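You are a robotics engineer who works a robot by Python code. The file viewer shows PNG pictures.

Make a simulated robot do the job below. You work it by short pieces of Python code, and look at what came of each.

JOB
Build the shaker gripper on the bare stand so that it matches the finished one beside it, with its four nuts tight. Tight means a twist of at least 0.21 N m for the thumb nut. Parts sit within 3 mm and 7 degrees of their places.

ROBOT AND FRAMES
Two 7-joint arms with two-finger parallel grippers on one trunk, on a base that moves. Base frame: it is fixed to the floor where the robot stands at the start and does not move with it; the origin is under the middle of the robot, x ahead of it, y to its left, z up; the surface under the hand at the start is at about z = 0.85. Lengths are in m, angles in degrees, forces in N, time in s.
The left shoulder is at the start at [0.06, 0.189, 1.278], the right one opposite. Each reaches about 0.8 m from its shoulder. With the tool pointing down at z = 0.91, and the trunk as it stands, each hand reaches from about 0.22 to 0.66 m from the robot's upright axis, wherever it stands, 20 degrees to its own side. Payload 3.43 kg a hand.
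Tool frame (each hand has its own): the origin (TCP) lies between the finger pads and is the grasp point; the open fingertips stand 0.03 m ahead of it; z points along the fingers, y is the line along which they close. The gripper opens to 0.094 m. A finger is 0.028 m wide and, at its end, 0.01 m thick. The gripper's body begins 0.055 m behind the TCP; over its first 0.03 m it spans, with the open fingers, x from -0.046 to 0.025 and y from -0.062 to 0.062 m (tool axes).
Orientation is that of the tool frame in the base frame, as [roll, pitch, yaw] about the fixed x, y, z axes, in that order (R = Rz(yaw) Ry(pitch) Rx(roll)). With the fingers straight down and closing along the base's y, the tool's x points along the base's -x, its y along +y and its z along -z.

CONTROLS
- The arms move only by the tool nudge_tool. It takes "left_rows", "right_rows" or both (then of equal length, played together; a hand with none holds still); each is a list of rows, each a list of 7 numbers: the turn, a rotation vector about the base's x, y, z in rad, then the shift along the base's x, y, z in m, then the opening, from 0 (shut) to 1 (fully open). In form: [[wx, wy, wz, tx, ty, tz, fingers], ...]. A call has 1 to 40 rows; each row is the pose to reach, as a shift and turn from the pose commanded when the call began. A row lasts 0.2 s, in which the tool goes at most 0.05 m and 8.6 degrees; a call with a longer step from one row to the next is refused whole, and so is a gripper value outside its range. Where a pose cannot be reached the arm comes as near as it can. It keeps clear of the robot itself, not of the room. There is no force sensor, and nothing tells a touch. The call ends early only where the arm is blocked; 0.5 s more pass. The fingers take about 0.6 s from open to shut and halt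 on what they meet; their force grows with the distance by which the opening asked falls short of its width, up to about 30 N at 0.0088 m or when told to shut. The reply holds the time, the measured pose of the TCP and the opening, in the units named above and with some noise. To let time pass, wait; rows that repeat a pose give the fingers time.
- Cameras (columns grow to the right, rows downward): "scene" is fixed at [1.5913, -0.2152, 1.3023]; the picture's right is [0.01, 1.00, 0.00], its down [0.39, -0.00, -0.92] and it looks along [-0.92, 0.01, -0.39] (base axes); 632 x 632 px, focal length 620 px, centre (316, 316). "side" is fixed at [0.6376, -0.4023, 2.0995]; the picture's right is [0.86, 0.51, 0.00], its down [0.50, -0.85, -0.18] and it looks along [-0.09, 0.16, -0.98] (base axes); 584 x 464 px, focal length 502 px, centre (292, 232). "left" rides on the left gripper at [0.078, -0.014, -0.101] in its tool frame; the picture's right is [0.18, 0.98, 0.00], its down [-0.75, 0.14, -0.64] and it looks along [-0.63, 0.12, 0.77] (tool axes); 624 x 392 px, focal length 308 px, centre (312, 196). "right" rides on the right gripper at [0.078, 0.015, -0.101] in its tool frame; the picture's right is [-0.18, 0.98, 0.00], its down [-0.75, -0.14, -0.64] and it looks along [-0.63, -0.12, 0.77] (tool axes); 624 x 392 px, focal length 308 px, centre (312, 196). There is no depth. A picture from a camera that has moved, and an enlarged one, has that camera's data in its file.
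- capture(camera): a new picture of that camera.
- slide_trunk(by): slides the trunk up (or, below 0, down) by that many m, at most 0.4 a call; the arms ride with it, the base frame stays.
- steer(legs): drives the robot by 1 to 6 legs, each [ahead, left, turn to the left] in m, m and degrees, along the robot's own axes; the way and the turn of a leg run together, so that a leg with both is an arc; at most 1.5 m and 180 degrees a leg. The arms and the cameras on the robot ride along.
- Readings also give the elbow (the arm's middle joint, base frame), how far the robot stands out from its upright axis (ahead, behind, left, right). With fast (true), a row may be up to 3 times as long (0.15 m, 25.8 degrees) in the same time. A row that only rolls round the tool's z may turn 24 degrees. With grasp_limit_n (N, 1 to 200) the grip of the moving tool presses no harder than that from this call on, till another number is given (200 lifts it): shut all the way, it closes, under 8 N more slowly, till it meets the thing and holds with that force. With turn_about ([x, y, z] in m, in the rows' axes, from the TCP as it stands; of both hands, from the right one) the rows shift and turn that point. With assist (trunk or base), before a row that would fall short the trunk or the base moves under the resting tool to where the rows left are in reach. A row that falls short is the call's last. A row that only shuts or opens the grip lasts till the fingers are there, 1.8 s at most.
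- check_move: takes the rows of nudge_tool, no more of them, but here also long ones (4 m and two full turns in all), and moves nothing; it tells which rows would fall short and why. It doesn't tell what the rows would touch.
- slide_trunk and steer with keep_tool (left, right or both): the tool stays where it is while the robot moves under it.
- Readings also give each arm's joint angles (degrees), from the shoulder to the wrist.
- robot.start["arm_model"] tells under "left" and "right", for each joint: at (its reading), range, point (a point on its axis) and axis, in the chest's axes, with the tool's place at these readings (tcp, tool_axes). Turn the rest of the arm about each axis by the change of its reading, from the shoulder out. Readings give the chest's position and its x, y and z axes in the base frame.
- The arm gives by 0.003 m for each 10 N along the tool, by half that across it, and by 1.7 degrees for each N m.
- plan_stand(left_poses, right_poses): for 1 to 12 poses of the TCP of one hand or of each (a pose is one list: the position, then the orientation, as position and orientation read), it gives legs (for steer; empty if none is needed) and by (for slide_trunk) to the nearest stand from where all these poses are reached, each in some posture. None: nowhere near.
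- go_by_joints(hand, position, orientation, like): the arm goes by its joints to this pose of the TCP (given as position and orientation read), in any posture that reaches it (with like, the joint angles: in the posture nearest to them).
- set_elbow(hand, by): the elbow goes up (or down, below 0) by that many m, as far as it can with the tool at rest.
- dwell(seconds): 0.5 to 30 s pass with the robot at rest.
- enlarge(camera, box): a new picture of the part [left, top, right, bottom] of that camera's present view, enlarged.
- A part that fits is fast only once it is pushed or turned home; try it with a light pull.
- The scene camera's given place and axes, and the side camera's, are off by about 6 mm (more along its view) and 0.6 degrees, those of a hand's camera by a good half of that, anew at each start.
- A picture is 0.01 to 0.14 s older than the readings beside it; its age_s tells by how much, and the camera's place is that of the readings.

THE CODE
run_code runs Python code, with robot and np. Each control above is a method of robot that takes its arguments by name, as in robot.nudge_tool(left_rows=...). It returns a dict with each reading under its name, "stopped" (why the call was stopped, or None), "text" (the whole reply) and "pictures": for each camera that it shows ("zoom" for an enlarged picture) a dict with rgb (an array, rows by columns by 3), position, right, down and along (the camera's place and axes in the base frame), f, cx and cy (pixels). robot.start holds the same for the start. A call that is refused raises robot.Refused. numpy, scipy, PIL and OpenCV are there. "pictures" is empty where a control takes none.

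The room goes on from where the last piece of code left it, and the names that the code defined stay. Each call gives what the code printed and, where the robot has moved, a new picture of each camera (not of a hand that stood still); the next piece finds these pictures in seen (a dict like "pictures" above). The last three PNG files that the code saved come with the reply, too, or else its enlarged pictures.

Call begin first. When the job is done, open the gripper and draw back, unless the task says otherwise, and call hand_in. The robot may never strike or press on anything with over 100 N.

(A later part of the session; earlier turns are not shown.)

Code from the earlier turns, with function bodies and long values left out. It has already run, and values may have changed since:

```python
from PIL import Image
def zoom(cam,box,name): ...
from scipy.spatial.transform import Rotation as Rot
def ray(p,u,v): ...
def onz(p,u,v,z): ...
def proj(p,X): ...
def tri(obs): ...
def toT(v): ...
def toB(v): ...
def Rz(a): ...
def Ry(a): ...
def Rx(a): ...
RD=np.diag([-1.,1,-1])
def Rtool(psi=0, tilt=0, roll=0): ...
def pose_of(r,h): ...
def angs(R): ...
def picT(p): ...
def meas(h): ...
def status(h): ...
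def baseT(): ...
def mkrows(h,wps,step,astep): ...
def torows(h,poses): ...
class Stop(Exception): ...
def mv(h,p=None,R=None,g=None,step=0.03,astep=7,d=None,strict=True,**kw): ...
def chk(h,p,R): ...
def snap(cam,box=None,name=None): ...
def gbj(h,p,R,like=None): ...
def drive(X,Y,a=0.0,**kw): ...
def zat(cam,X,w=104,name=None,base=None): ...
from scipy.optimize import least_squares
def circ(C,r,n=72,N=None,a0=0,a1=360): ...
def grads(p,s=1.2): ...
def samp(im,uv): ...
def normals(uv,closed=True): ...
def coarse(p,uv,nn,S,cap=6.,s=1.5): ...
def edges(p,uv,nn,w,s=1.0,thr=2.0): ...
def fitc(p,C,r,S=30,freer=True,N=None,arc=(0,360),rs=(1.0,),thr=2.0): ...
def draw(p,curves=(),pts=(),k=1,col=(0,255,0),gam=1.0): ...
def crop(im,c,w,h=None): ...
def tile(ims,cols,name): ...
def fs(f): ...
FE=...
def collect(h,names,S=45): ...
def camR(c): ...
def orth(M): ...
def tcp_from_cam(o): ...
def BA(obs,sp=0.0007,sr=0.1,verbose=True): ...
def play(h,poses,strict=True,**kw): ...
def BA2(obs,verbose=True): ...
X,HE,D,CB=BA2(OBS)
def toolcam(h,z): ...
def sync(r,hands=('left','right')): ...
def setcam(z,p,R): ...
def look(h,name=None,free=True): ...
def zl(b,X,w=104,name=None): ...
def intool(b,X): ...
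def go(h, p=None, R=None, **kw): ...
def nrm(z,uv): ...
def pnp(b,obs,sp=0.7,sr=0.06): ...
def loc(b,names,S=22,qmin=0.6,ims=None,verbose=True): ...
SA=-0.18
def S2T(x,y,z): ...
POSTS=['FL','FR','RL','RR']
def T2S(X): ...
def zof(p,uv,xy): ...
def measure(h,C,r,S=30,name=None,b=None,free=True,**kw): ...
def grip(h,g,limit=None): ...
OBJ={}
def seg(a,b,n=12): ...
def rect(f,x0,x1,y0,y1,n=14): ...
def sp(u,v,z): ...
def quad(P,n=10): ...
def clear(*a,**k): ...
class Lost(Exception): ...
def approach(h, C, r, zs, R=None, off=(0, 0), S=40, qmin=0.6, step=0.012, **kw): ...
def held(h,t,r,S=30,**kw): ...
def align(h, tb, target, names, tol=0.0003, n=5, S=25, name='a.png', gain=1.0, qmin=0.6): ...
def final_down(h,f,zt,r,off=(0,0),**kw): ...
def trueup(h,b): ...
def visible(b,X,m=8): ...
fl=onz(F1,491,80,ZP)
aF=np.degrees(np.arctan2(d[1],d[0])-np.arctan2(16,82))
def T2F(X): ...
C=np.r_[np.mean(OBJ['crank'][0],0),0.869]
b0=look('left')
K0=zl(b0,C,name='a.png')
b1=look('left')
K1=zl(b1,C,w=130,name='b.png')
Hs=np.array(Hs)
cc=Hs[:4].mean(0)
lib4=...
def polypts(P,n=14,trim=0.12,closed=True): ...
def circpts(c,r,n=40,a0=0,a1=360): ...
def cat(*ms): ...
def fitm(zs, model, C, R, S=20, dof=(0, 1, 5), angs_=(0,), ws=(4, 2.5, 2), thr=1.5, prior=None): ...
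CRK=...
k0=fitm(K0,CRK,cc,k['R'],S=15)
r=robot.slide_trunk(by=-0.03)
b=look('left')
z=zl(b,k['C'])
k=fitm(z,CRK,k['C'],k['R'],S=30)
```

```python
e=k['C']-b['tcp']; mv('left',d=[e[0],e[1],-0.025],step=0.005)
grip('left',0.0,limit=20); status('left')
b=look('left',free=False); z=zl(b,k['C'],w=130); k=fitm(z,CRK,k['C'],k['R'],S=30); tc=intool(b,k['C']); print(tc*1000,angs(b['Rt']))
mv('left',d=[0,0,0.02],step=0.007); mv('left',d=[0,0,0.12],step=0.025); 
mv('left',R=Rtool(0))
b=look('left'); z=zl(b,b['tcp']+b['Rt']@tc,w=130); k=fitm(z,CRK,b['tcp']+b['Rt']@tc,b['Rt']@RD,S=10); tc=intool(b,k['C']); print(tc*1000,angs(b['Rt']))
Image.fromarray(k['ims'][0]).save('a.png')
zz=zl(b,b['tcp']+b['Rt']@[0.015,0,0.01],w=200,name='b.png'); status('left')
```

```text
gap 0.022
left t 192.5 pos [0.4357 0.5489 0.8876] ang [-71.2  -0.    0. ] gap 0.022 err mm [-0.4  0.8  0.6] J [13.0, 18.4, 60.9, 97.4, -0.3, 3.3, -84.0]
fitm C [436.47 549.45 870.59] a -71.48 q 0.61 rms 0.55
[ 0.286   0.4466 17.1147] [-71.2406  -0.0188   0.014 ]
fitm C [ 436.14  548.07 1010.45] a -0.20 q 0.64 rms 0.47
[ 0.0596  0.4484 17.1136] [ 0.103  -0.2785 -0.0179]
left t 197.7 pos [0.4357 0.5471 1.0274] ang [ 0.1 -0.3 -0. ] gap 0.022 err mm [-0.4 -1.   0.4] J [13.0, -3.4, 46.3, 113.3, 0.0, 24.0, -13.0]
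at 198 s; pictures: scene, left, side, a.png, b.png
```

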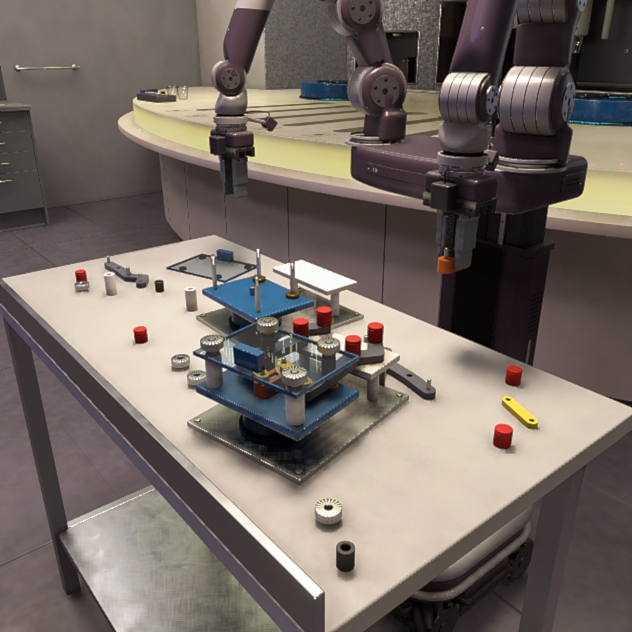

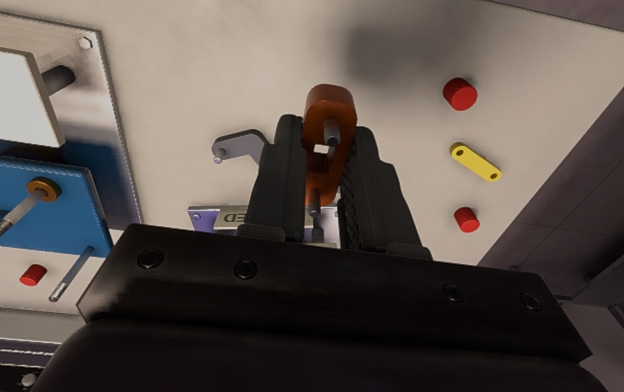

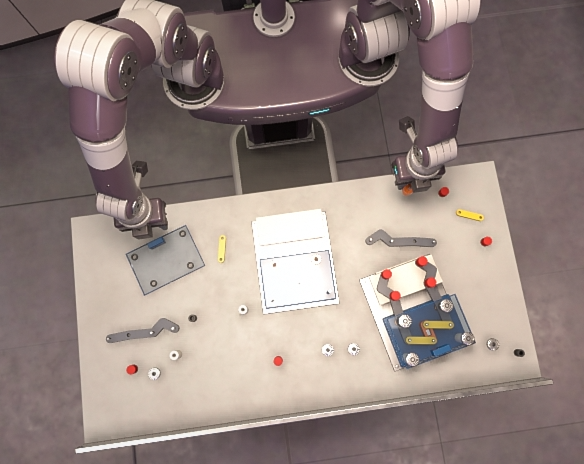

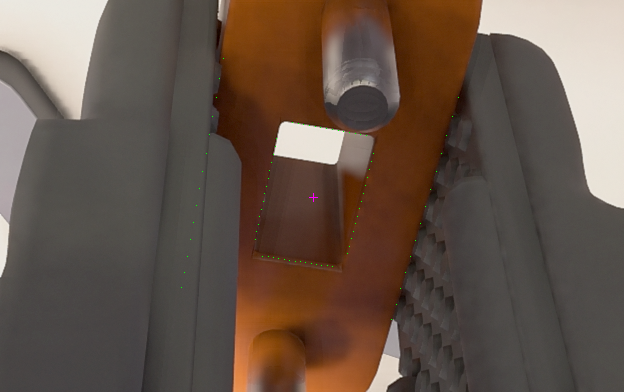

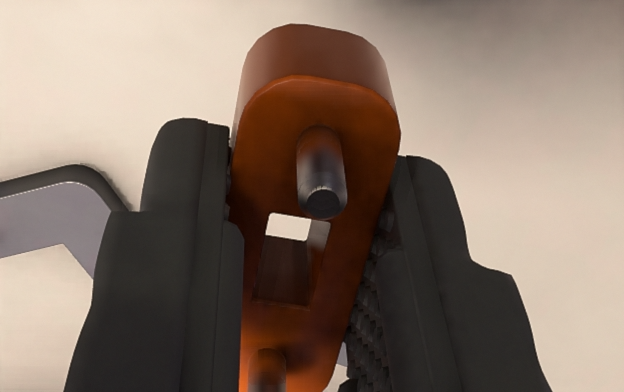

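```python
tb=tc+[0,0,0.020]; tgt=S2T(44.95,0.1,0.926)
mv('left',d=[0,0,0.02]); go('left',np.r_[tgt[:2],1.045],Rtool(0.1))
b=loc(look('left'),POSTS,S=35); trueup('left',b)
R=Rtool(SA+0.2)
mv('left',tgt+[0,0,0.03]-R@tb,R,step=0.012)
b,e=align('left',tb,tgt+[0,0,0.03],POSTS,n=1)
mv('left',d=[e[0],e[1],-0.027+e[2]],step=0.007)
b,e=align('left',tb,tgt+[0,0,0.003],POSTS,tol=0.0003)
zl(b,tgt,w=150,name='b.png'); snap('scene',[205,240,310,345],'c.png'); status('left')
```

```text
loc ['FL', 'RL', 'RR'] d [ 0.24 -0.23 -0.57 -0.05  0.01  0.03] maxres 0.2 true-cmd [ 1.11 -1.02 -1.32]
loc ['FL', 'FR', 'RL', 'RR'] d [-0.97 -0.18 -0.01  0.    0.06  0.09] maxres 0.12 true-cmd [-1.34  0.07  0.22]
  err [ 1.41 -0.12 -0.22] ang [ 0.09 -0.11  0.09]
loc ['FL', 'FR'] d [-0.48  0.06  0.25 -0.01  0.    0.04] maxres 0.04 true-cmd [-0.19  0.4   0.9 ]
  err [-1.19 -0.32 -0.68] ang [ 0.08 -0.05  0.06]
loc ['FL', 'FR'] d [-0.54  0.04  0.41  0.    0.   -0.  ] maxres 0.01 true-cmd [-0.57  0.6   0.98]
  err [ 0.38 -0.2  -0.08] ang [ 0.09 -0.04  0.06]
loc ['FL', 'FR'] d [-0.9   0.2   0.54  0.    0.    0.  ] maxres 0.01 true-cmd [-1.16  0.97  1.17]
  err [ 0.6  -0.37 -0.27] ang [ 0.09 -0.05  0.07]
loc ['FL', 'FR'] d [-0.77  0.6   0.56 -0.01  0.    0.03] maxres 0.03 true-cmd [-0.9   1.4   1.02]
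  err [-0.26 -0.44 -0.12] ang [ 0.1  -0.06  0.06]
loc ['FL', 'FR'] d [-0.57  0.45  0.63 -0.01  0.    0.03] maxres 0.03 true-cmd [-0.68  1.49  1.03]
  err [-0.22 -0.09 -0.13] ang [ 0.09 -0.06  0.07]
left t 206.7 pos [0.616  0.2754 0.9655] ang [-0.  -0.   0.1] gap 0.022 err mm [-0.7  1.7  0.3] J [-26.0, 45.2, 27.4, 64.1, 0.0, 43.3, 26.1]
at 207 s; pictures: scene, left, side, a.png, b.png, c.png
```

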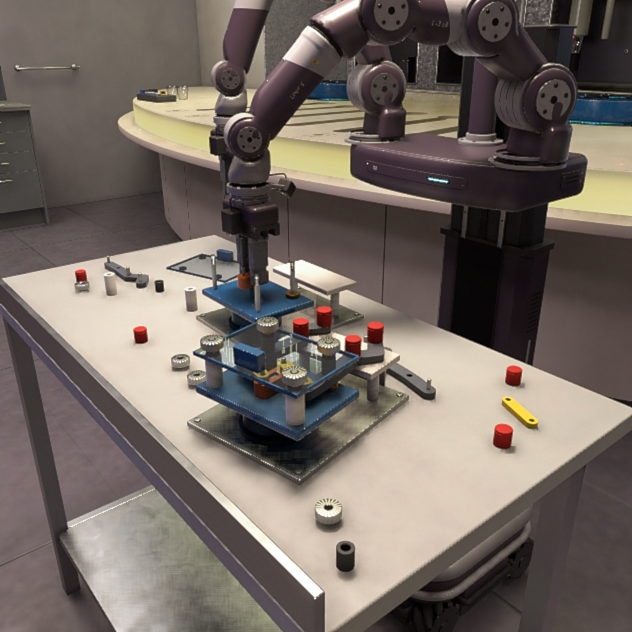

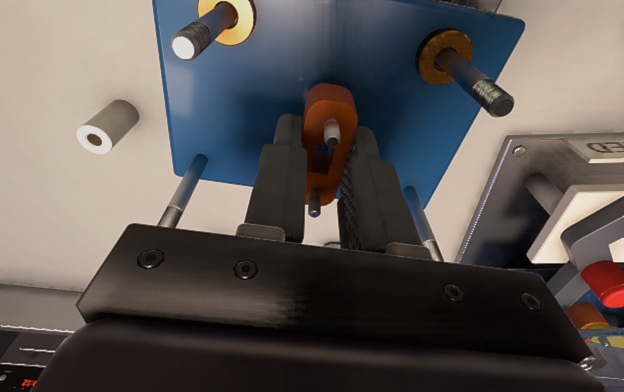

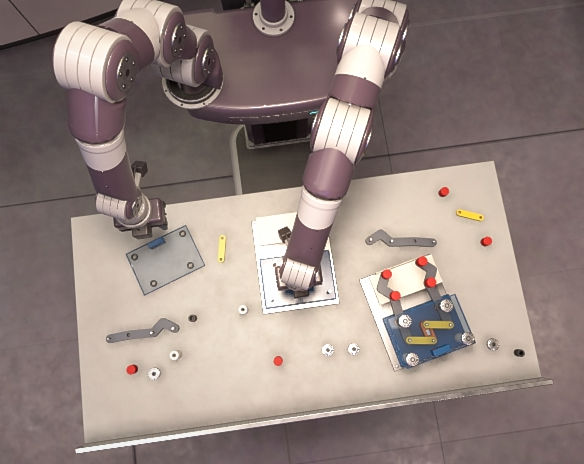

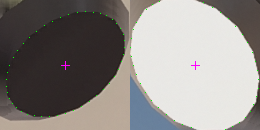

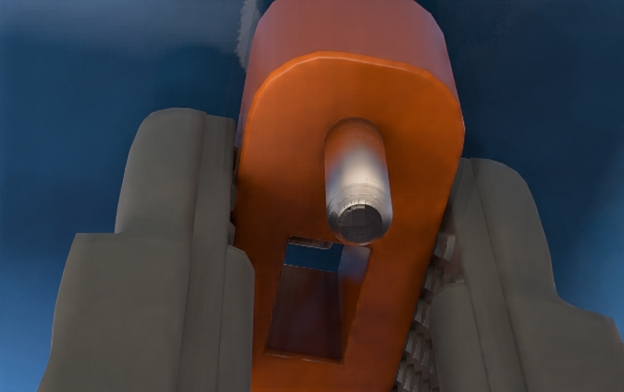

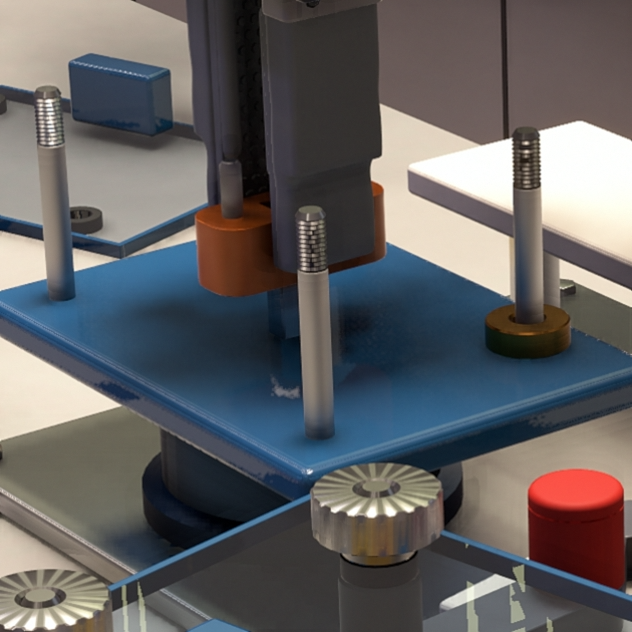

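```python
def where(h,tb,tgt,names,S=45):
    b=loc(look(h,free=False),names,S=S); e=(b['tcp']+b['Rt']@tb-tgt); print('  rel',np.round(e*1000,2),'ang',np.round(angs(b['Rt']),2)); return b,e
mv('left',d=[-0.0002,0,-0.008],step=0.0015)
b,e=where('left',tb,tgt,['FL','FR'])
z=zl(b,b['tcp']+b['Rt']@tc,w=130); k=fitm(z,CRK,b['tcp']+b['Rt']@tc,b['Rt']@RD,S=10); print(intool(b,k['C'])*1000); Image.fromarray(k['ims'][0]).save('a.png')
```

```text
loc ['FL', 'FR'] d [-0.52 -0.86  0.76 -0.01  0.    0.05] maxres 0.04 true-cmd [-0.43  0.88  1.65]
  rel [ 0.26 -0.51 -4.25] ang [ 0.09 -0.08  0.09]
fitm C [616.16 274.98 941.75] a 0.04 q 0.73 rms 0.53
[-0.078   0.4504 17.1134]
at 208 s; pictures: scene, left, side, a.png
```

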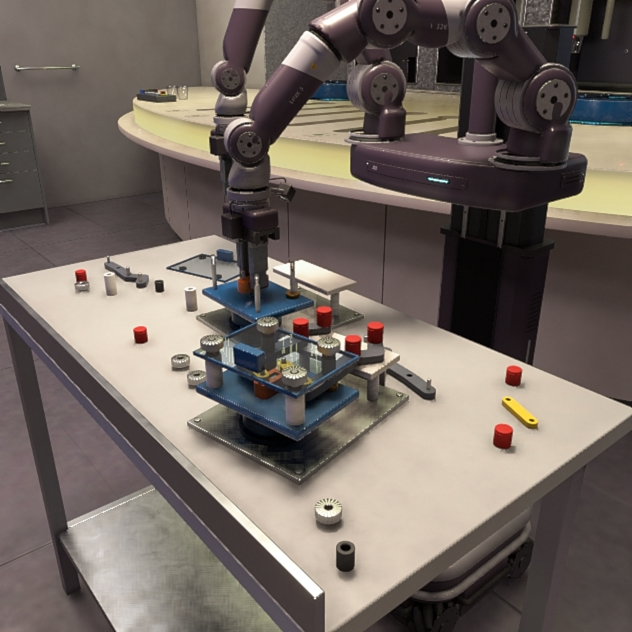

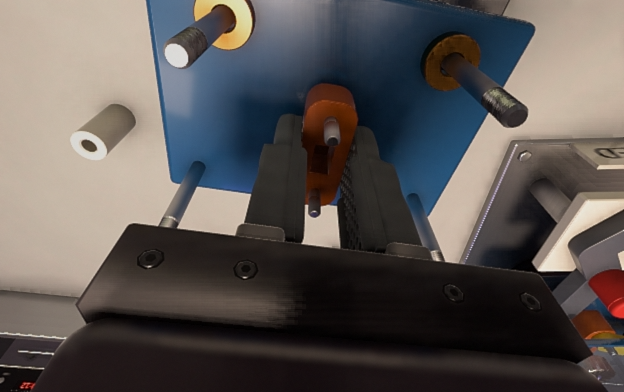

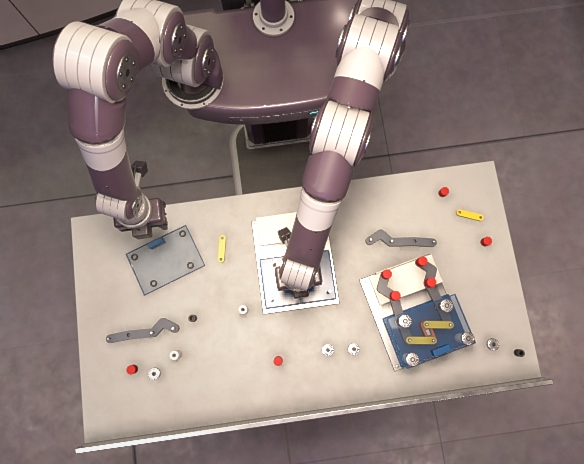

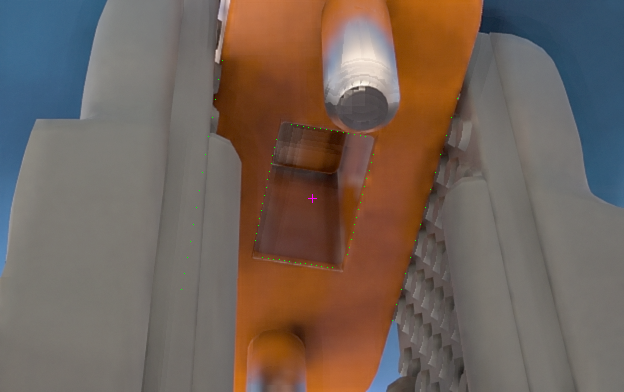

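```python
mv('left',d=[-0.0003,0.0003,-0.007],step=0.0015); b,e=where('left',tb,tgt,['FL','FR'])
mv('left',d=[0,0,-0.004],step=0.001); b,e=where('left',tb,tgt,['FL','FR'])
mv('left',d=[0,0,-0.003],step=0.001); b,e=where('left',tb,tgt,['FL','FR'])
z=zl(b,b['tcp']+b['Rt']@tc,w=130); k=fitm(z,CRK,b['tcp']+b['Rt']@tc,b['Rt']@RD,S=10); print(intool(b,k['C'])*1000); Image.fromarray(k['ims'][0]).save('a.png')
snap('scene',[205,240,310,345],'c.png')
```

```text
loc ['FL', 'FR'] d [-0.35 -0.7  -0.21 -0.03 -0.    0.09] maxres 0.07 true-cmd [-0.77  0.96  1.52]
  rel [ -0.27  -0.14 -11.39] ang [0.09 0.09 0.07]
loc ['FL', 'FR'] d [-0.32 -0.6   0.36 -0.01  0.    0.04] maxres 0.03 true-cmd [-0.69  0.92  2.1 ]
  rel [ -0.3   -0.17 -14.8 ] ang [ 0.08 -0.07  0.08]
loc ['FL', 'FR'] d [-0.88  0.58  0.07 -0.01 -0.    0.04] maxres 0.04 true-cmd [-0.72  1.07  4.14]
  rel [ -0.27  -0.11 -15.76] ang [ 0.08  0.02 -0.05]
fitm C [615.58 275.44 930.24] a -0.01 q 0.65 rms 0.55
[-0.0554  0.4664 17.1136]
at 211 s; pictures: scene, left, side, a.png, c.png
```

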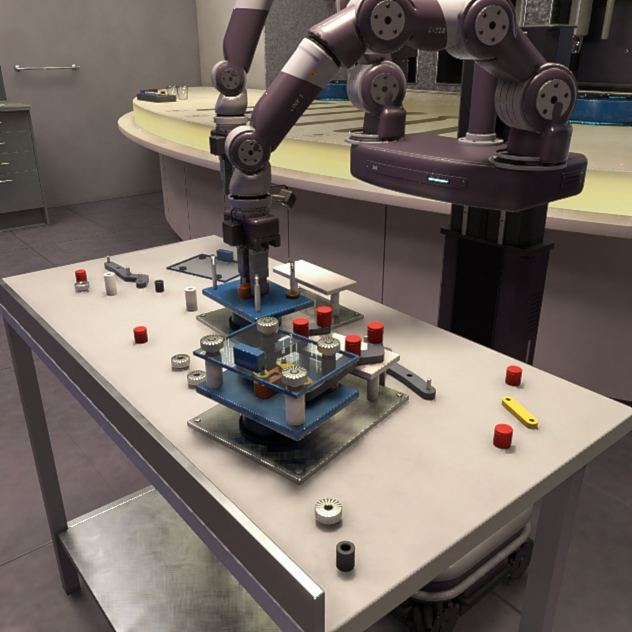

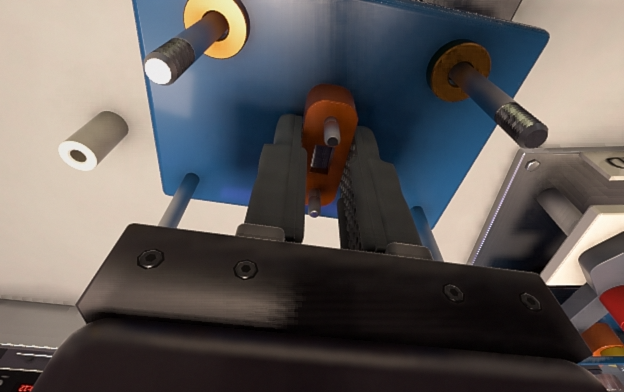

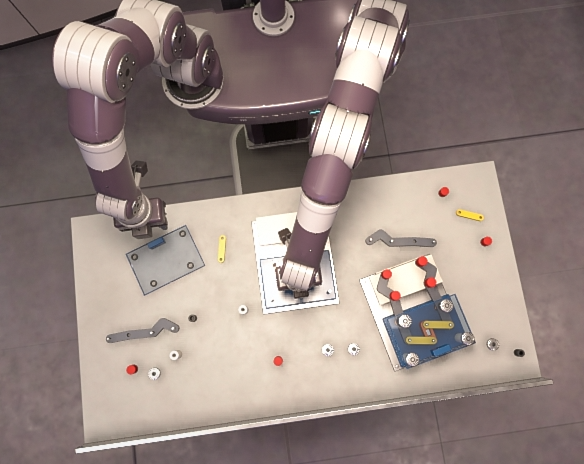

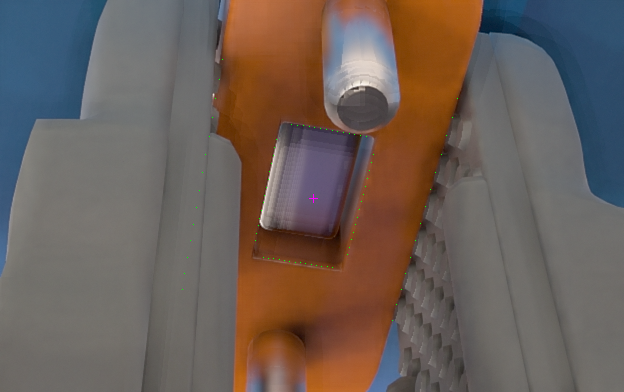

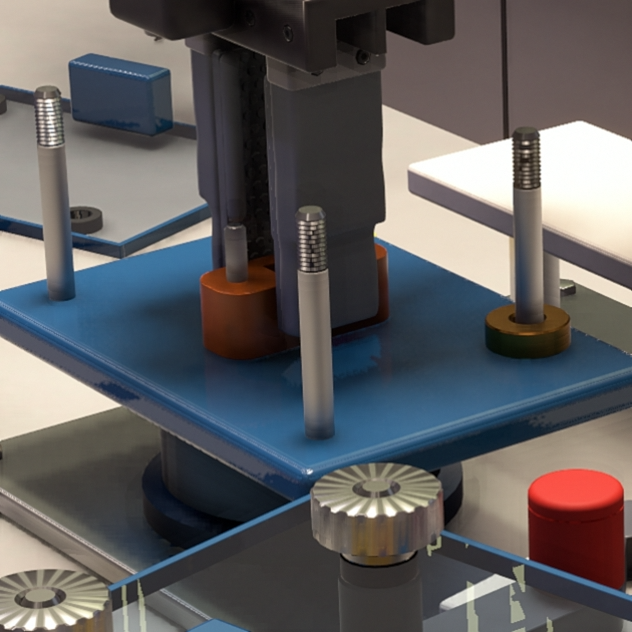

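```python
mv('left',d=[0,0,0.002],step=0.001); grip('left',0.38); mv('left',d=[0,0,0.095],step=0.012)
OBJ['crank']=(seg(S2T(26,0,0),S2T(64,0,0),5),0.011,0.946)
b=loc(look('left'),POSTS); trueup('left',b)
mv('left',[0.545,0.55,1.04],Rtool(0),g=0.6); mv('left',[0.545,0.55,1.01])
JA=look('left'); J0=zl(JA,[0.548,0.55,0.865],w=300,name='a.png')
mv('left',[0.545,0.55,1.01],Rtool(-88))
JB=look('left'); J1=zl(JB,[0.548,0.55,0.865],w=300,name='b.png'); status('left')
```

```text
gap 0.0354
loc ['FL', 'RR'] d [-1.02  0.62  0.97 -0.    0.    0.01] maxres 0.03 true-cmd [-1.47  1.94  1.94]
left t 222.0 pos [0.5455 0.5489 1.0078] ang [-87.8  -0.   -0.3] gap 0.0566 err mm [ 0.5 -1.1 -2.2] J [9.3, 18.5, 37.9, 92.5, -0.1, 31.3, -97.0]
at 222 s; pictures: scene, left, side, a.png, b.png
```

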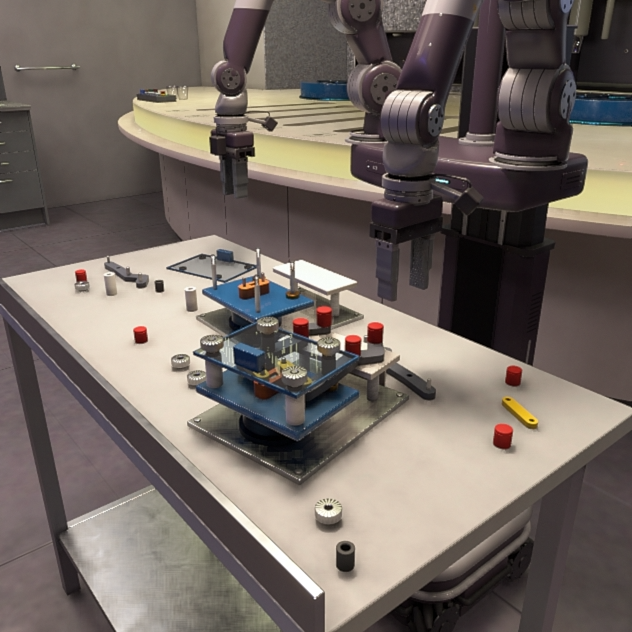

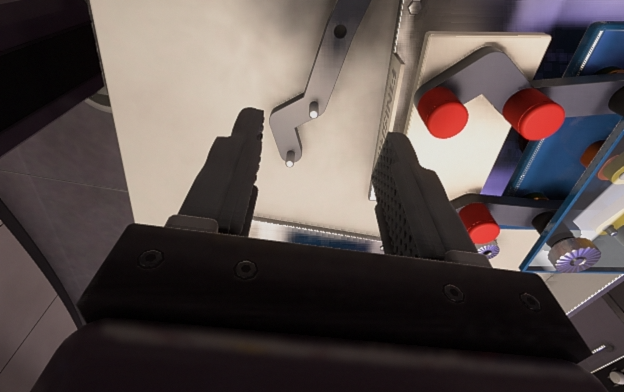

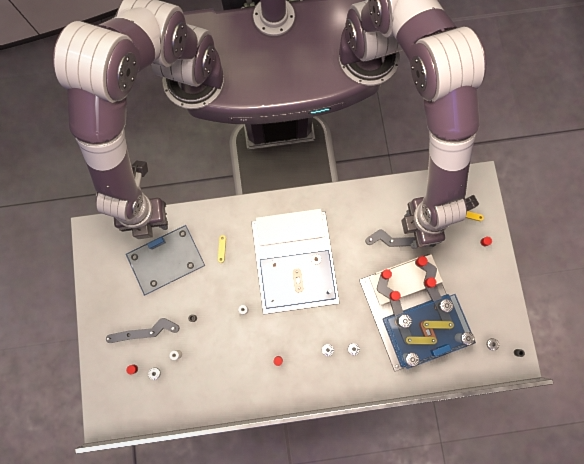

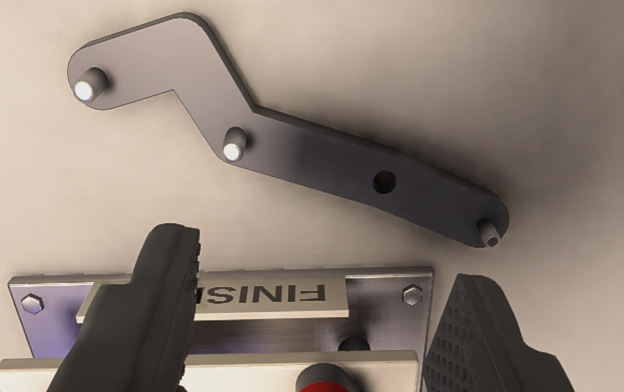

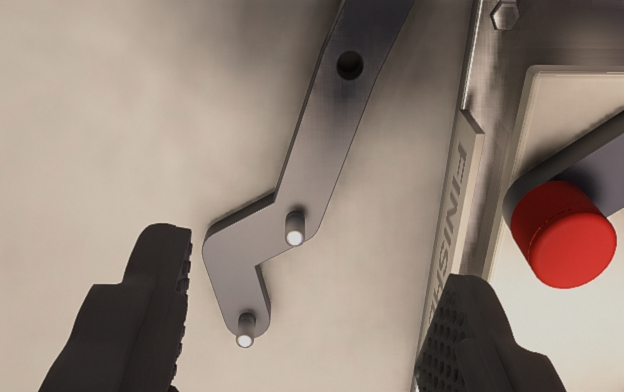

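```python
JP={}
for k_,(a,b_) in dict(hole=((384,182),(349,65)),mid=((232,151),(294,237)),tip=((83,90),(245,341)),notch=((174,91),(259,265)),notch2=((254,111),(277,203))).items():
    JP[k_],e=tri([(J0,*a),(J1,*b_)]); print(k_,JP[k_]*1000,e)
JP['link']=onz(J0,492,240,0.878); print(JP['link'])
d=JP['link']-JP['hole']; aJ=np.degrees(np.arctan2(d[1],d[0])); print(aJ,np.linalg.norm(d[:2]))
for k_ in JP: print(k_,(Rz(-aJ)@(JP[k_]-JP['hole']))*1000)
for uv in [(300,125),(340,135),(290,180),(330,192),(430,168),(420,217),(190,13),(68,72),(508,213)]: print(uv,(Rz(-aJ)@(onz(J0,*uv,0.863)-JP['hole']))*1000)
def F2T(x,y,z): return np.r_[(fl+Rz(aF)@np.array([x,y-50,0])*1e-3)[:2],z]
print('base corner',T2F(onz(J0,433,269,0.858)),T2F(onz(J0,9,279,0.858)),'shelf',T2F(onz(J1,527,68,0.918)),'cap',T2F(onz(J1,573,248,0.953)))
```

```text
hole [553.7154 579.3505 863.5507] [array([-0.3,  0.4]), array([-0.3, -0.4])]
mid [547.1034 520.7565 880.1047] [array([-0.5,  0.7]), array([-0.6, -0.6])]
tip [536.5521 469.5641 879.5937] [array([-0.9,  1.4]), array([-0.9, -1. ])]
notch [536.6041 496.6994 860.7822] [array([-1.2,  1.8]), array([-1.2, -1.3])]
notch2 [538.2744 525.7888 862.1009] [array([-2. ,  2.8]), array([-2.1, -2.2])]
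[0.5632 0.6237 0.878 ]
77.92368218380724 0.04530679849922481
hole [0. 0. 0.]
mid [-58.6806  -5.793   16.554 ]
tip [-110.9476   -6.1854   16.043 ]
notch [-84.4019  -0.5591  -2.7685]
notch2 [-55.6068   3.8934  -1.4498]
link [45.3068  0.     14.4493]
(300, 125) [-37.9913   7.1469  -0.5507]
(340, 135) [-22.9024   9.5007  -0.5507]
(290, 180) [-33.9281 -13.0967  -0.5507]
(330, 192) [-17.6429 -11.538   -0.5507]
(430, 168) [14.0534 11.5013 -0.5507]
(420, 217) [20.0362 -7.1531 -0.5507]
(190, 13) [-85.2928  26.0927  -0.5507]
(68, 72) [-120.0524   -7.2956   -0.5507]
(508, 213) [51.8468  7.6652 -0.5507]
base corner [-125.6845   93.5176  858.    ] [-125.9271  -92.387   858.    ] shelf [-121.7402   79.9342  918.    ] cap [-110.5497   44.3778  953.    ]
at 222 s; pictures: none, as the robot has not moved
```

```python
tcm=toolcam('left',JB)
for uv in [(128,224),(533,272),(78,305),(590,357),(90,320)]:
    print(uv,onz(tcm,*uv,-0.055)*1000); o,d=ray(tcm,*uv); print('   at x=25:',(o+d*(0.025-o[0])/d[0])*1000,' x=19',(o+d*(0.019-o[0])/d[0])*1000)
for k_ in ('fin_top','fin_shelf','fin_base'): OBJ.pop(k_)
OBJ['fin_base']=(rect(F2T,-126,111,-93,93,24),0.001,0.862)
OBJ['fin_shelf']=(rect(F2T,-123,-60,-81,81,24),0.001,0.919)
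OBJ['fin_sign']=(seg(F2T(-126,-55,0),F2T(-126,55,0),20),0.003,0.89)
OBJ['fin_caps']=([F2T(x,y,0)[:2] for x in(-110.5,-58.5) for y in(-44,44)],0.0115,0.954)
OBJ['fin_top']=(rect(F2T,-16,98,-84,84,20),0.001,0.98)
def J2T(x,y,z,h=JP['hole'],a=aJ): return np.r_[(h+Rz(a)@np.array([x,y,0])*1e-3)[:2],z]
for x in (-20,-28,-35,-42):
    for flip in (0,180):
        print(x,flip,clear('left',J2T(x,x*0.099,0.884),aJ+5.6-180+flip,0.034,['jaw1']))
print('bulge',clear('left',J2T(-72,5,0.884),aJ+140,0.034,['jaw1']),clear('left',J2T(-72,5,0.884),aJ-40,0.034,['jaw1']))
snap('scene',[350,150,500,310],'a.png')
```

```text
(128, 224) [ 22.4821 -47.6366 -55.    ]
   at x=25: [ 25.     -46.1564 -57.2309]  x=19 [ 19.     -49.6836 -51.9148]
(533, 272) [ 23.047   47.0159 -55.    ]
   at x=25: [ 25.      44.6176 -56.7492]  x=19 [ 19.      51.9857 -51.3752]
(78, 305) [-13.5179 -67.9122 -55.    ]
   at x=25: [ 25.     -45.655  -75.2465]  x=19 [ 19.     -49.122  -72.0927]
(590, 357) [-16.0483  95.3037 -55.    ]
   at x=25: [ 25.      44.7702 -75.9768]  x=19 [ 19.      52.1566 -72.9107]
(90, 320) [-21.6219 -66.8826 -55.    ]
   at x=25: [ 25.     -42.6992 -77.4506]  x=19 [ 19.     -45.8115 -74.5613]
-20 0 [(-11.5, 'fin_caps', 'body'), (5.2, 'fin_sign', 'fin+'), (10.3, 'fin_shelf', 'fin+')]
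-20 180 [(-11.5, 'fin_caps', 'body'), (5.2, 'fin_sign', 'fin-'), (10.3, 'fin_shelf', 'fin-')]
-28 0 [(-11.5, 'fin_caps', 'body'), (7.9, 'fin_sign', 'fin+'), (12.7, 'fin_shelf', 'fin+')]
-28 180 [(-11.5, 'fin_caps', 'body'), (7.9, 'fin_sign', 'fin-'), (12.7, 'fin_shelf', 'fin-')]
-35 0 [(-8.1, 'fin_caps', 'body'), (10.1, 'fin_sign', 'fin+'), (15.0, 'fin_shelf', 'fin+')]
-35 180 [(-11.5, 'fin_caps', 'body'), (10.1, 'fin_sign', 'fin-'), (15.0, 'fin_shelf', 'fin-')]
-42 0 [(-1.0, 'fin_caps', 'body'), (12.2, 'fin_sign', 'fin+'), (17.2, 'fin_shelf', 'fin+')]
-42 180 [(-11.5, 'fin_caps', 'body'), (12.2, 'fin_sign', 'fin-'), (17.2, 'fin_shelf', 'fin-')]
bulge [(28.4, 'fin_caps', 'body'), (41.1, 'fin_sign', 'fin+'), (45.0, 'fin_sign', 'tip+')] [(13.6, 'fin_caps', 'body'), (41.1, 'fin_sign', 'fin-'), (45.0, 'fin_sign', 'tip-')]
at 222 s; pictures: a.png
```

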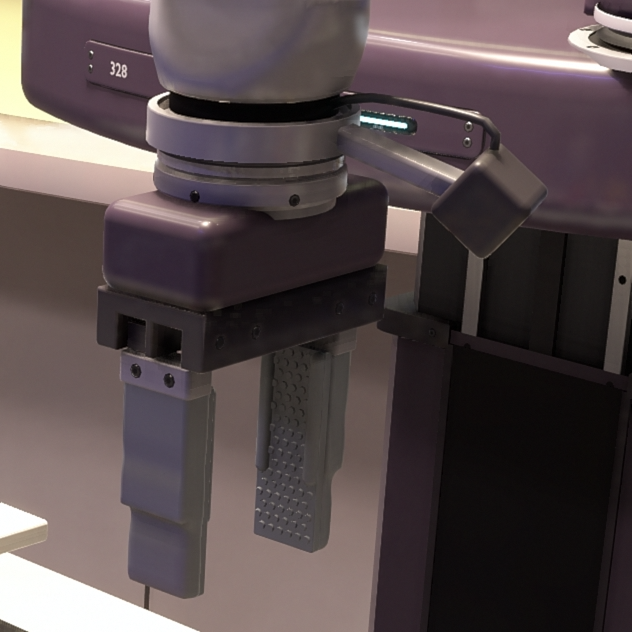

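```python
def clear(h,p,psi,gap,skip=(),n=3,mz=0.004):
    cy=HE[h][0][1]; g=gap/2
    boxes=[('tip+',-.015,.015,g,g+.011,.03),('tip-',-.015,.015,-g-.011,-g,.03),('fin+',-.016,.016,g,g+.016,.010),('fin-',-.016,.016,-g-.016,-g,.010),('body',-.025,.025,-.047,.047,-.055),('box',-.047,-.025,-.028,.028,-.055),('cam',.058,.105,cy-.02,cy+.02,-.092)]
    R=Rtool(psi); out=[]
    for k,(P,r,top) in OBJ.items():
        if k in skip: continue
        q=(np.array(P)-np.asarray(p)[:2])@R[:2,:2]
        for nm,x0,x1,y0,y1,zb in boxes:
            if top+mz<p[2]-zb: continue
            d=np.hypot(np.maximum(np.maximum(x0-q[:,0],q[:,0]-x1),0),np.maximum(np.maximum(y0-q[:,1],q[:,1]-y1),0)).min()-r
            out.append((round(float(d)*1000,1),k,nm))
    return sorted(out)[:n]
for x in (-28,-35,-40,-44):
    for flip in (0,180):
        print(x,flip,clear('left',J2T(x,x*0.099,0.884),aJ+5.6-180+flip,0.032,['jaw1']))
print(F2T(-110.5,44,0),onz(J1,573,248,0.953),onz(JB,447,117,0.953))
```

```text
-28 0 [(2.3, 'fin_caps', 'body'), (10.6, 'fin_sign', 'fin+'), (15.6, 'fin_sign', 'tip+')]
-28 180 [(2.3, 'fin_caps', 'body'), (10.6, 'fin_sign', 'fin-'), (15.6, 'fin_sign', 'tip-')]
-35 0 [(2.7, 'fin_caps', 'body'), (12.9, 'fin_sign', 'fin+'), (17.9, 'fin_shelf', 'fin+')]
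-35 180 [(2.7, 'fin_caps', 'body'), (12.9, 'fin_sign', 'fin-'), (17.9, 'fin_shelf', 'fin-')]
-40 0 [(4.7, 'fin_caps', 'body'), (14.3, 'fin_sign', 'fin+'), (19.4, 'fin_shelf', 'fin+')]
-40 180 [(4.7, 'fin_caps', 'body'), (14.3, 'fin_sign', 'fin-'), (19.4, 'fin_shelf', 'fin-')]
-44 0 [(7.1, 'fin_caps', 'body'), (15.6, 'fin_sign', 'fin+'), (20.6, 'fin_shelf', 'fin+')]
-44 180 [(7.1, 'fin_caps', 'body'), (15.6, 'fin_sign', 'fin-'), (20.6, 'fin_shelf', 'fin-')]
[0.6134 0.5658 0.    ] [0.6133 0.5662 0.953 ] [0.6124 0.5673 0.953 ]
at 222 s; pictures: none, as the robot has not moved
```

```python
G=J2T(-41,-4.05,0.94); psi=aJ+5.6-180
go('left',G+[0,0,0.04],Rtool(psi),g=0.345); go('left',G,step=0.012)
b=look('left')
fh=measure('left',np.r_[JP['hole'][:2],0.863],0.0046,b=b,S=25,rs=(0.92,0.96,1,1.04,1.08,1.12))
fm=measure('left',np.r_[JP['mid'][:2],0.8795],0.0025,b=b,S=25,rs=(0.85,0.92,1,1.08,1.15))
tile([fh['im'],fm['im']],2,'a.png'); status('left')
```

```text
meas C [554.8  578.32 863.  ] r 4.56 q 0.71 rms 0.47 tool [39.93  1.48 77.12] by radius [39.66  1.62 78.5 ]
meas C [548.41 518.82 879.5 ] r 2.50 q 0.86 rms 0.41 tool [-19.92   1.52  60.64] by radius [-19.81   1.5   60.45]
left t 224.2 pos [0.5482 0.5393 0.9401] ang [-96.1  -0.   -0.2] gap 0.0325 err mm [-0.6  0.6 -0.4] J [7.7, 28.2, 41.4, 87.5, -0.2, 22.9, -103.9]
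at 224 s; pictures: scene, left, side, a.png
```

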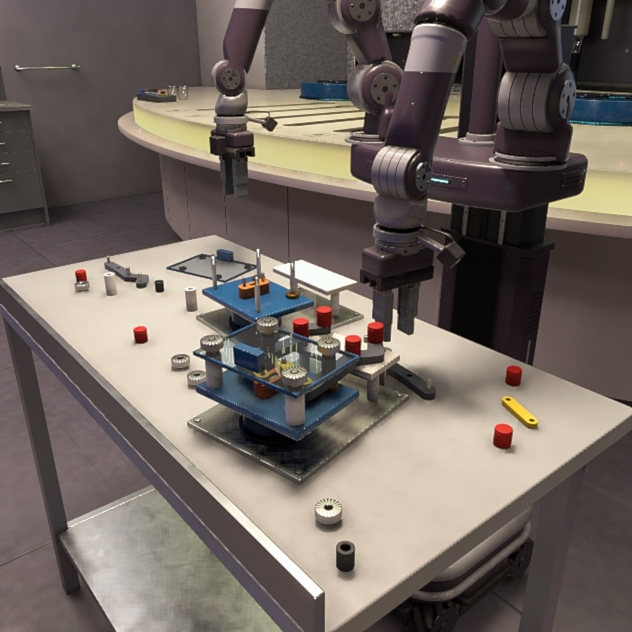

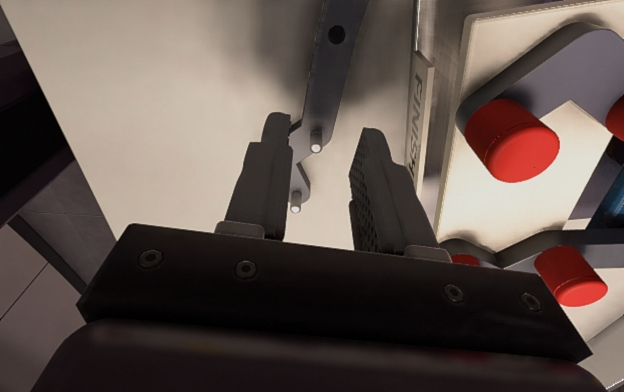

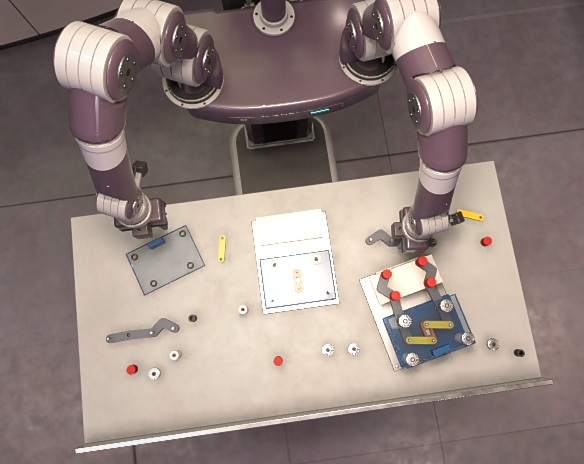

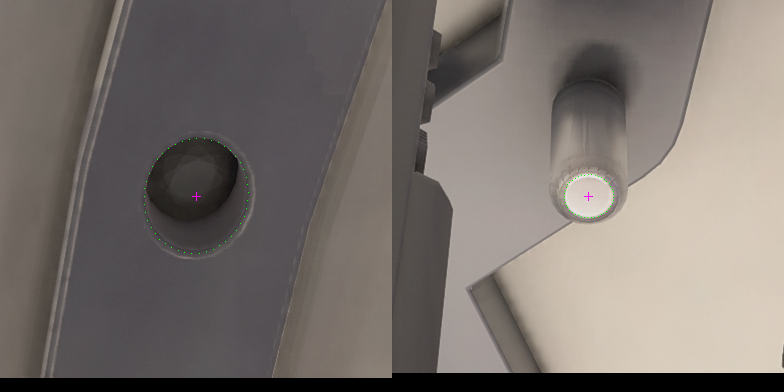

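```python
Cc=onz(b,527,152,0.953); zc=zl(b,Cc,w=160); fc=fitc(zc,Cc,0.0105,S=25,rs=(0.9,0.95,1,1.05,1.1)); print(fs(fc),intool(b,fc['C'])*1000)
Image.fromarray(draw(zc,[fc['curve']],[fc['uv']])).save('a.png')
```

```text
C [614.96 564.26 953.  ] r 10.89 q 0.67 rms 0.45 [ 32.4367  62.5505 -13.0506]
at 224 s; pictures: a.png
```

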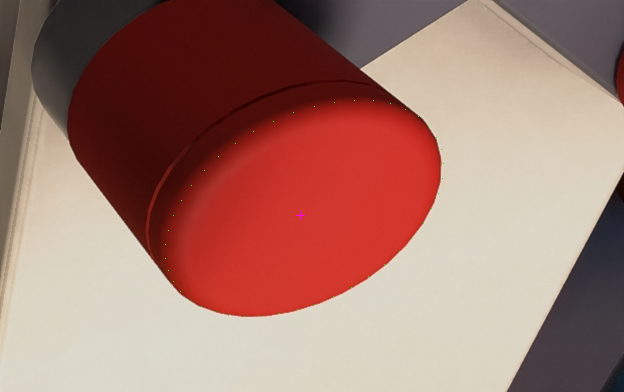

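```python
dd=b['Rt']@np.array([0,0.0012,0])
mv('left',d=[dd[0],dd[1],-0.035],step=0.008)
b=look('left'); fh=measure('left',fh['C']*[1,1,0]+[0,0,0.8625],0.00455,b=b,S=25)
assert fh['q']>0.5
dd=b['Rt']@np.array([fh['tool'][0]-0.0403,fh['tool'][1],0]); print(dd)
mv('left',d=[dd[0],dd[1],-(fh['tool'][2]-0.0215)],step=0.004); status('left')
b=look('left'); fh=measure('left',fh['C'],0.00455,b=b,S=25,name='a.png')
snap('scene',[330,275,450,395],'b.png'); snap('side',[370,200,470,280],'c.png')
```

```text
meas C [554.58 579.28 862.5 ] r 4.56 q 0.57 rms 0.55 tool [40.87 -0.55 41.89] by radius [40.97 -0.6  41.47]
[-0.0005  0.0006  0.    ]
left t 227.2 pos [0.5494 0.5391 0.8836] ang [-96.1  -0.   -0.2] gap 0.0325 err mm [-0.1 -0.1 -1.5] J [7.7, 37.5, 43.1, 81.7, -0.2, 17.8, -103.8]
meas C [554.4 578.9 862.5] r 4.55 q 0.78 rms 0.56 tool [39.85 -0.06 21.55] by radius [39.84 -0.05 21.6 ]
at 227 s; pictures: scene, left, side, a.png, b.png, c.png
```

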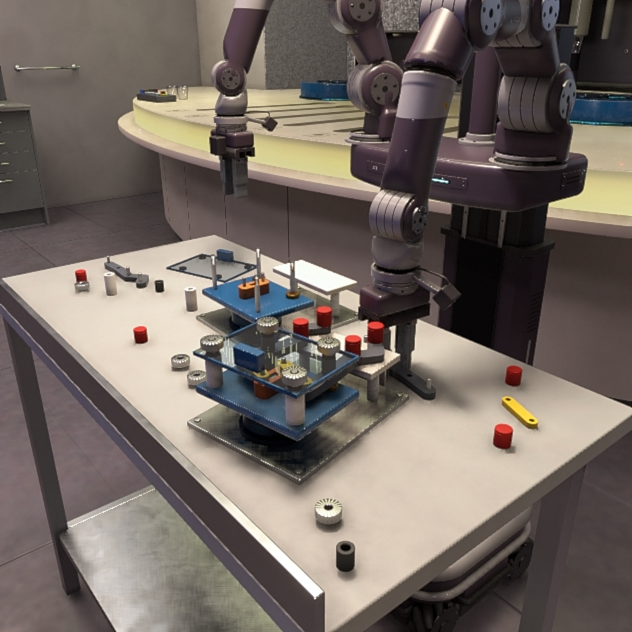

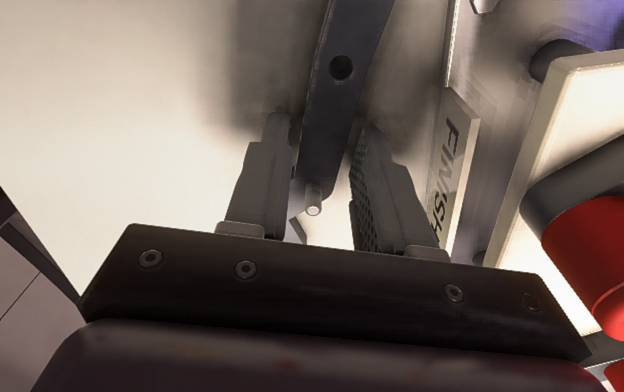

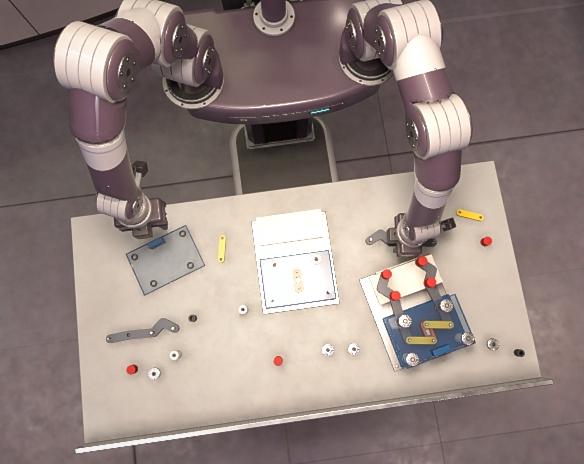

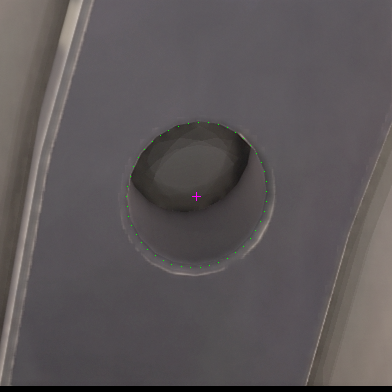

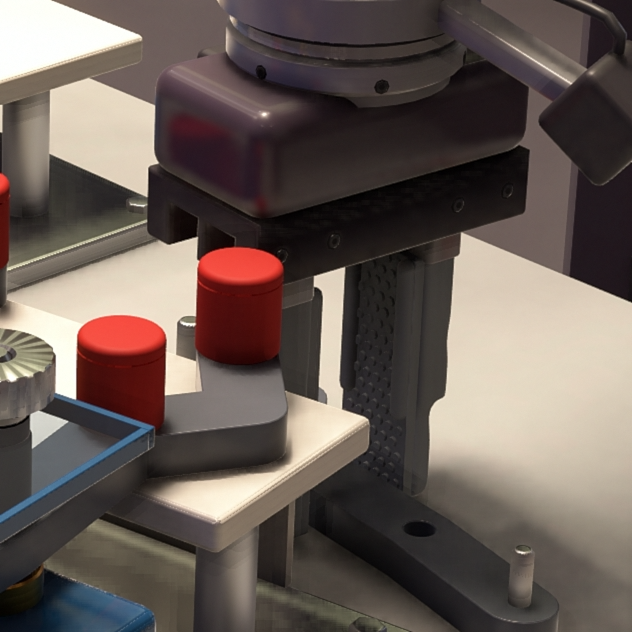

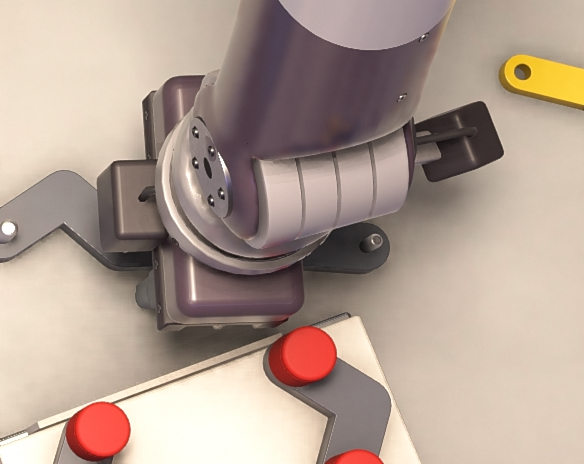

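```python
grip('left',0.0,limit=30); status('left')
fh=measure('left',fh['C'],0.00455,free=False); th=fh['tool']
mv('left',d=[-0.002,0,0.008],step=0.004); mv('left',d=[-0.012,0,0.03],step=0.008); mv('left',d=[0,0,0.125],step=0.02)
fh=held('left',th,0.00455); b=fh['b']
fm=measure('left',b['tcp']+b['Rt']@[-0.0192,0,0.0048],0.0025,b=b,S=25,N=-b['Rt'][:,2])
tile([fh['im'],fm['im']],2,'a.png'); snap('scene',[340,180,480,320],'b.png')
```

```text
gap 0.0204
left t 228.3 pos [0.5482 0.5389 0.8837] ang [-96.1  -0.1  -0.3] gap 0.0204 err mm [-1.3 -0.4 -1.4] J [7.6, 37.4, 43.1, 81.8, -0.3, 17.8, -103.7]
meas C [554.22 579.5  862.5 ] r 4.52 q 0.80 rms 0.48 tool [40.4   0.35 21.09] by radius [40.15  0.47 21.97]
meas C [ 541.74  578.92 1026.11] r 4.47 q 1.00 rms 0.29 tool [40.53  0.33 21.09] by radius [39.92  0.63 23.25]
meas C [ 535.45  518.68 1042.35] r 2.49 q 0.99 rms 0.48 tool [-20.02   0.52   4.8 ] by radius [-20.41   0.59   5.24]
at 233 s; pictures: scene, left, side, a.png, b.png
```

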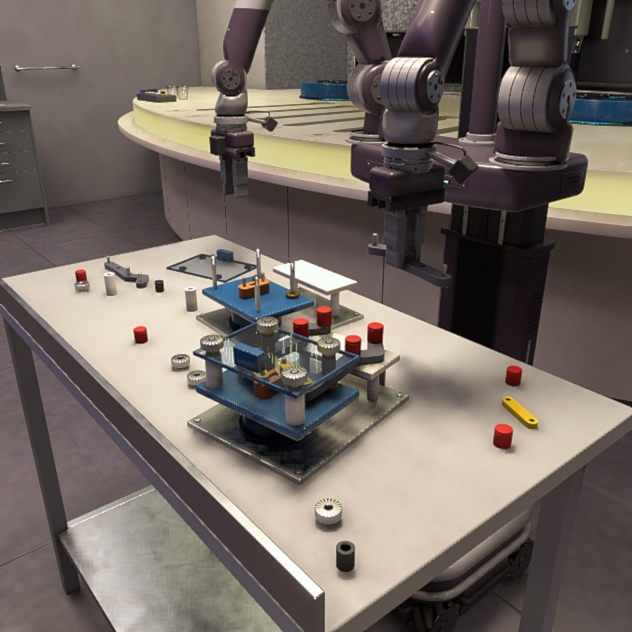

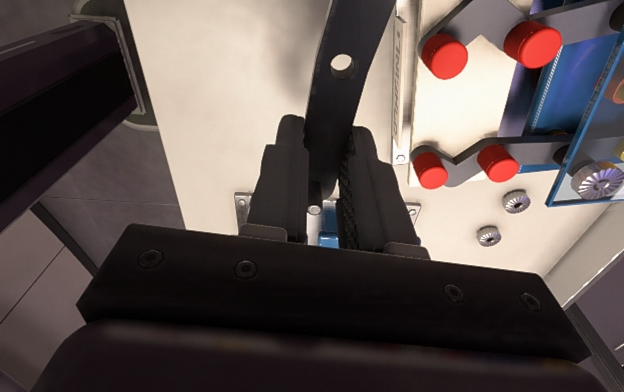

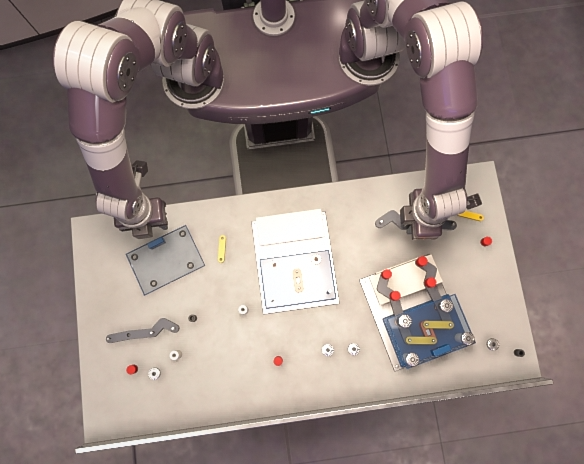

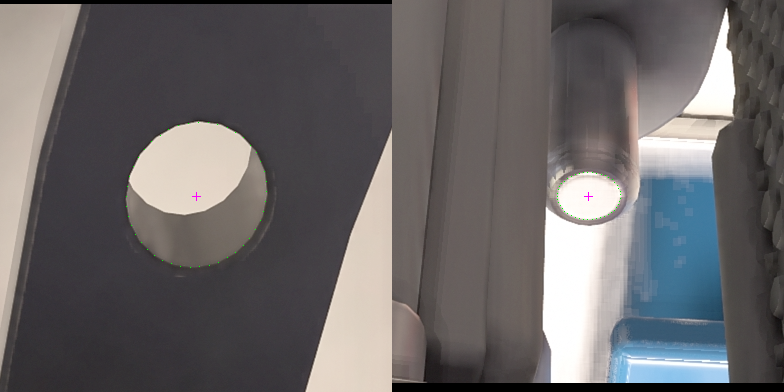

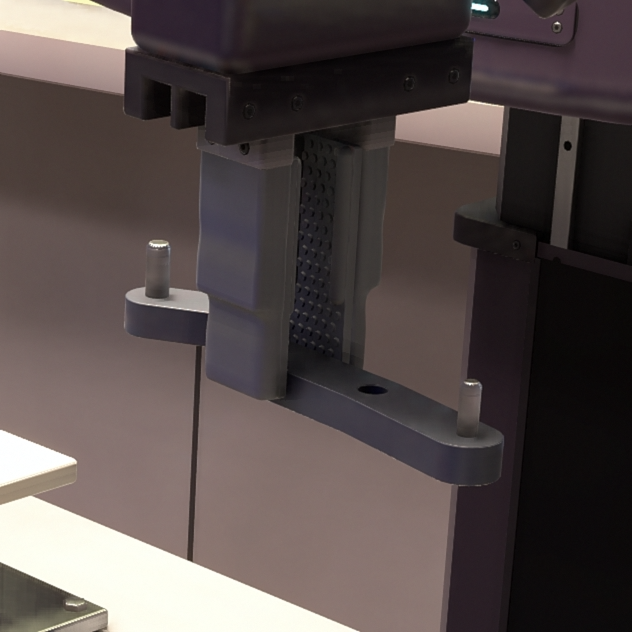

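```python
th=np.array([0.0404,0.00037,0.0215]); tb=th+[0,0,0.0115]; tgt=FE['FL'][0]
R=Rtool(SA+5.45-180)
go('left',tgt+[0,0,0.045]-R@tb,R); status('left')
b=loc(look('left'),POSTS,S=35); trueup('left',b)
mv('left',tgt+[0,0,0.02]-R@tb,R,step=0.01)
b,e=align('left',tb,tgt+[0,0,0.02],POSTS,n=1)
mv('left',d=[e[0],e[1],-0.017+e[2]],step=0.006)
b,e=align('left',tb,tgt+[0,0,0.003],POSTS,tol=0.0003)
zl(b,tgt,name='b.png'); snap('scene',[230,200,370,340],'c.png'); status('left')
```

```text
left t 235.7 pos [0.5275 0.3219 1.0508] ang [-174.5    0.1    0. ] gap 0.0204 err mm [-2.3 -0.5 -1.4] J [-25.6, 16.9, 33.1, 91.5, -0.1, 38.5, -149.0]
loc ['FR'] d [-2.09  0.97 -0.35  0.01  0.02 -0.01] maxres 0.03 true-cmd [-1.87  0.22 -1.47]
loc ['FR'] d [-0.23  0.42 -0.27  0.01  0.   -0.  ] maxres 0.01 true-cmd [0.79 0.21 0.05]
  err [-0.73 -0.38  0.01] ang [-174.56    0.08   -0.1 ]
loc ['FR'] d [-0.35  0.48 -0.33  0.01  0.   -0.  ] maxres 0.01 true-cmd [ 1.    0.14 -0.15]
  err [-0.22  0.1   0.19] ang [-174.59    0.07   -0.08]
left t 237.8 pos [0.5315 0.3217 1.009 ] ang [-174.5    0.1    0. ] gap 0.0204 err mm [ 1.6 -0.1 -0.4] J [-25.4, 21.8, 35.4, 89.5, -0.1, 33.3, -149.2]
at 238 s; pictures: scene, left, side, a.png, b.png, c.png
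```

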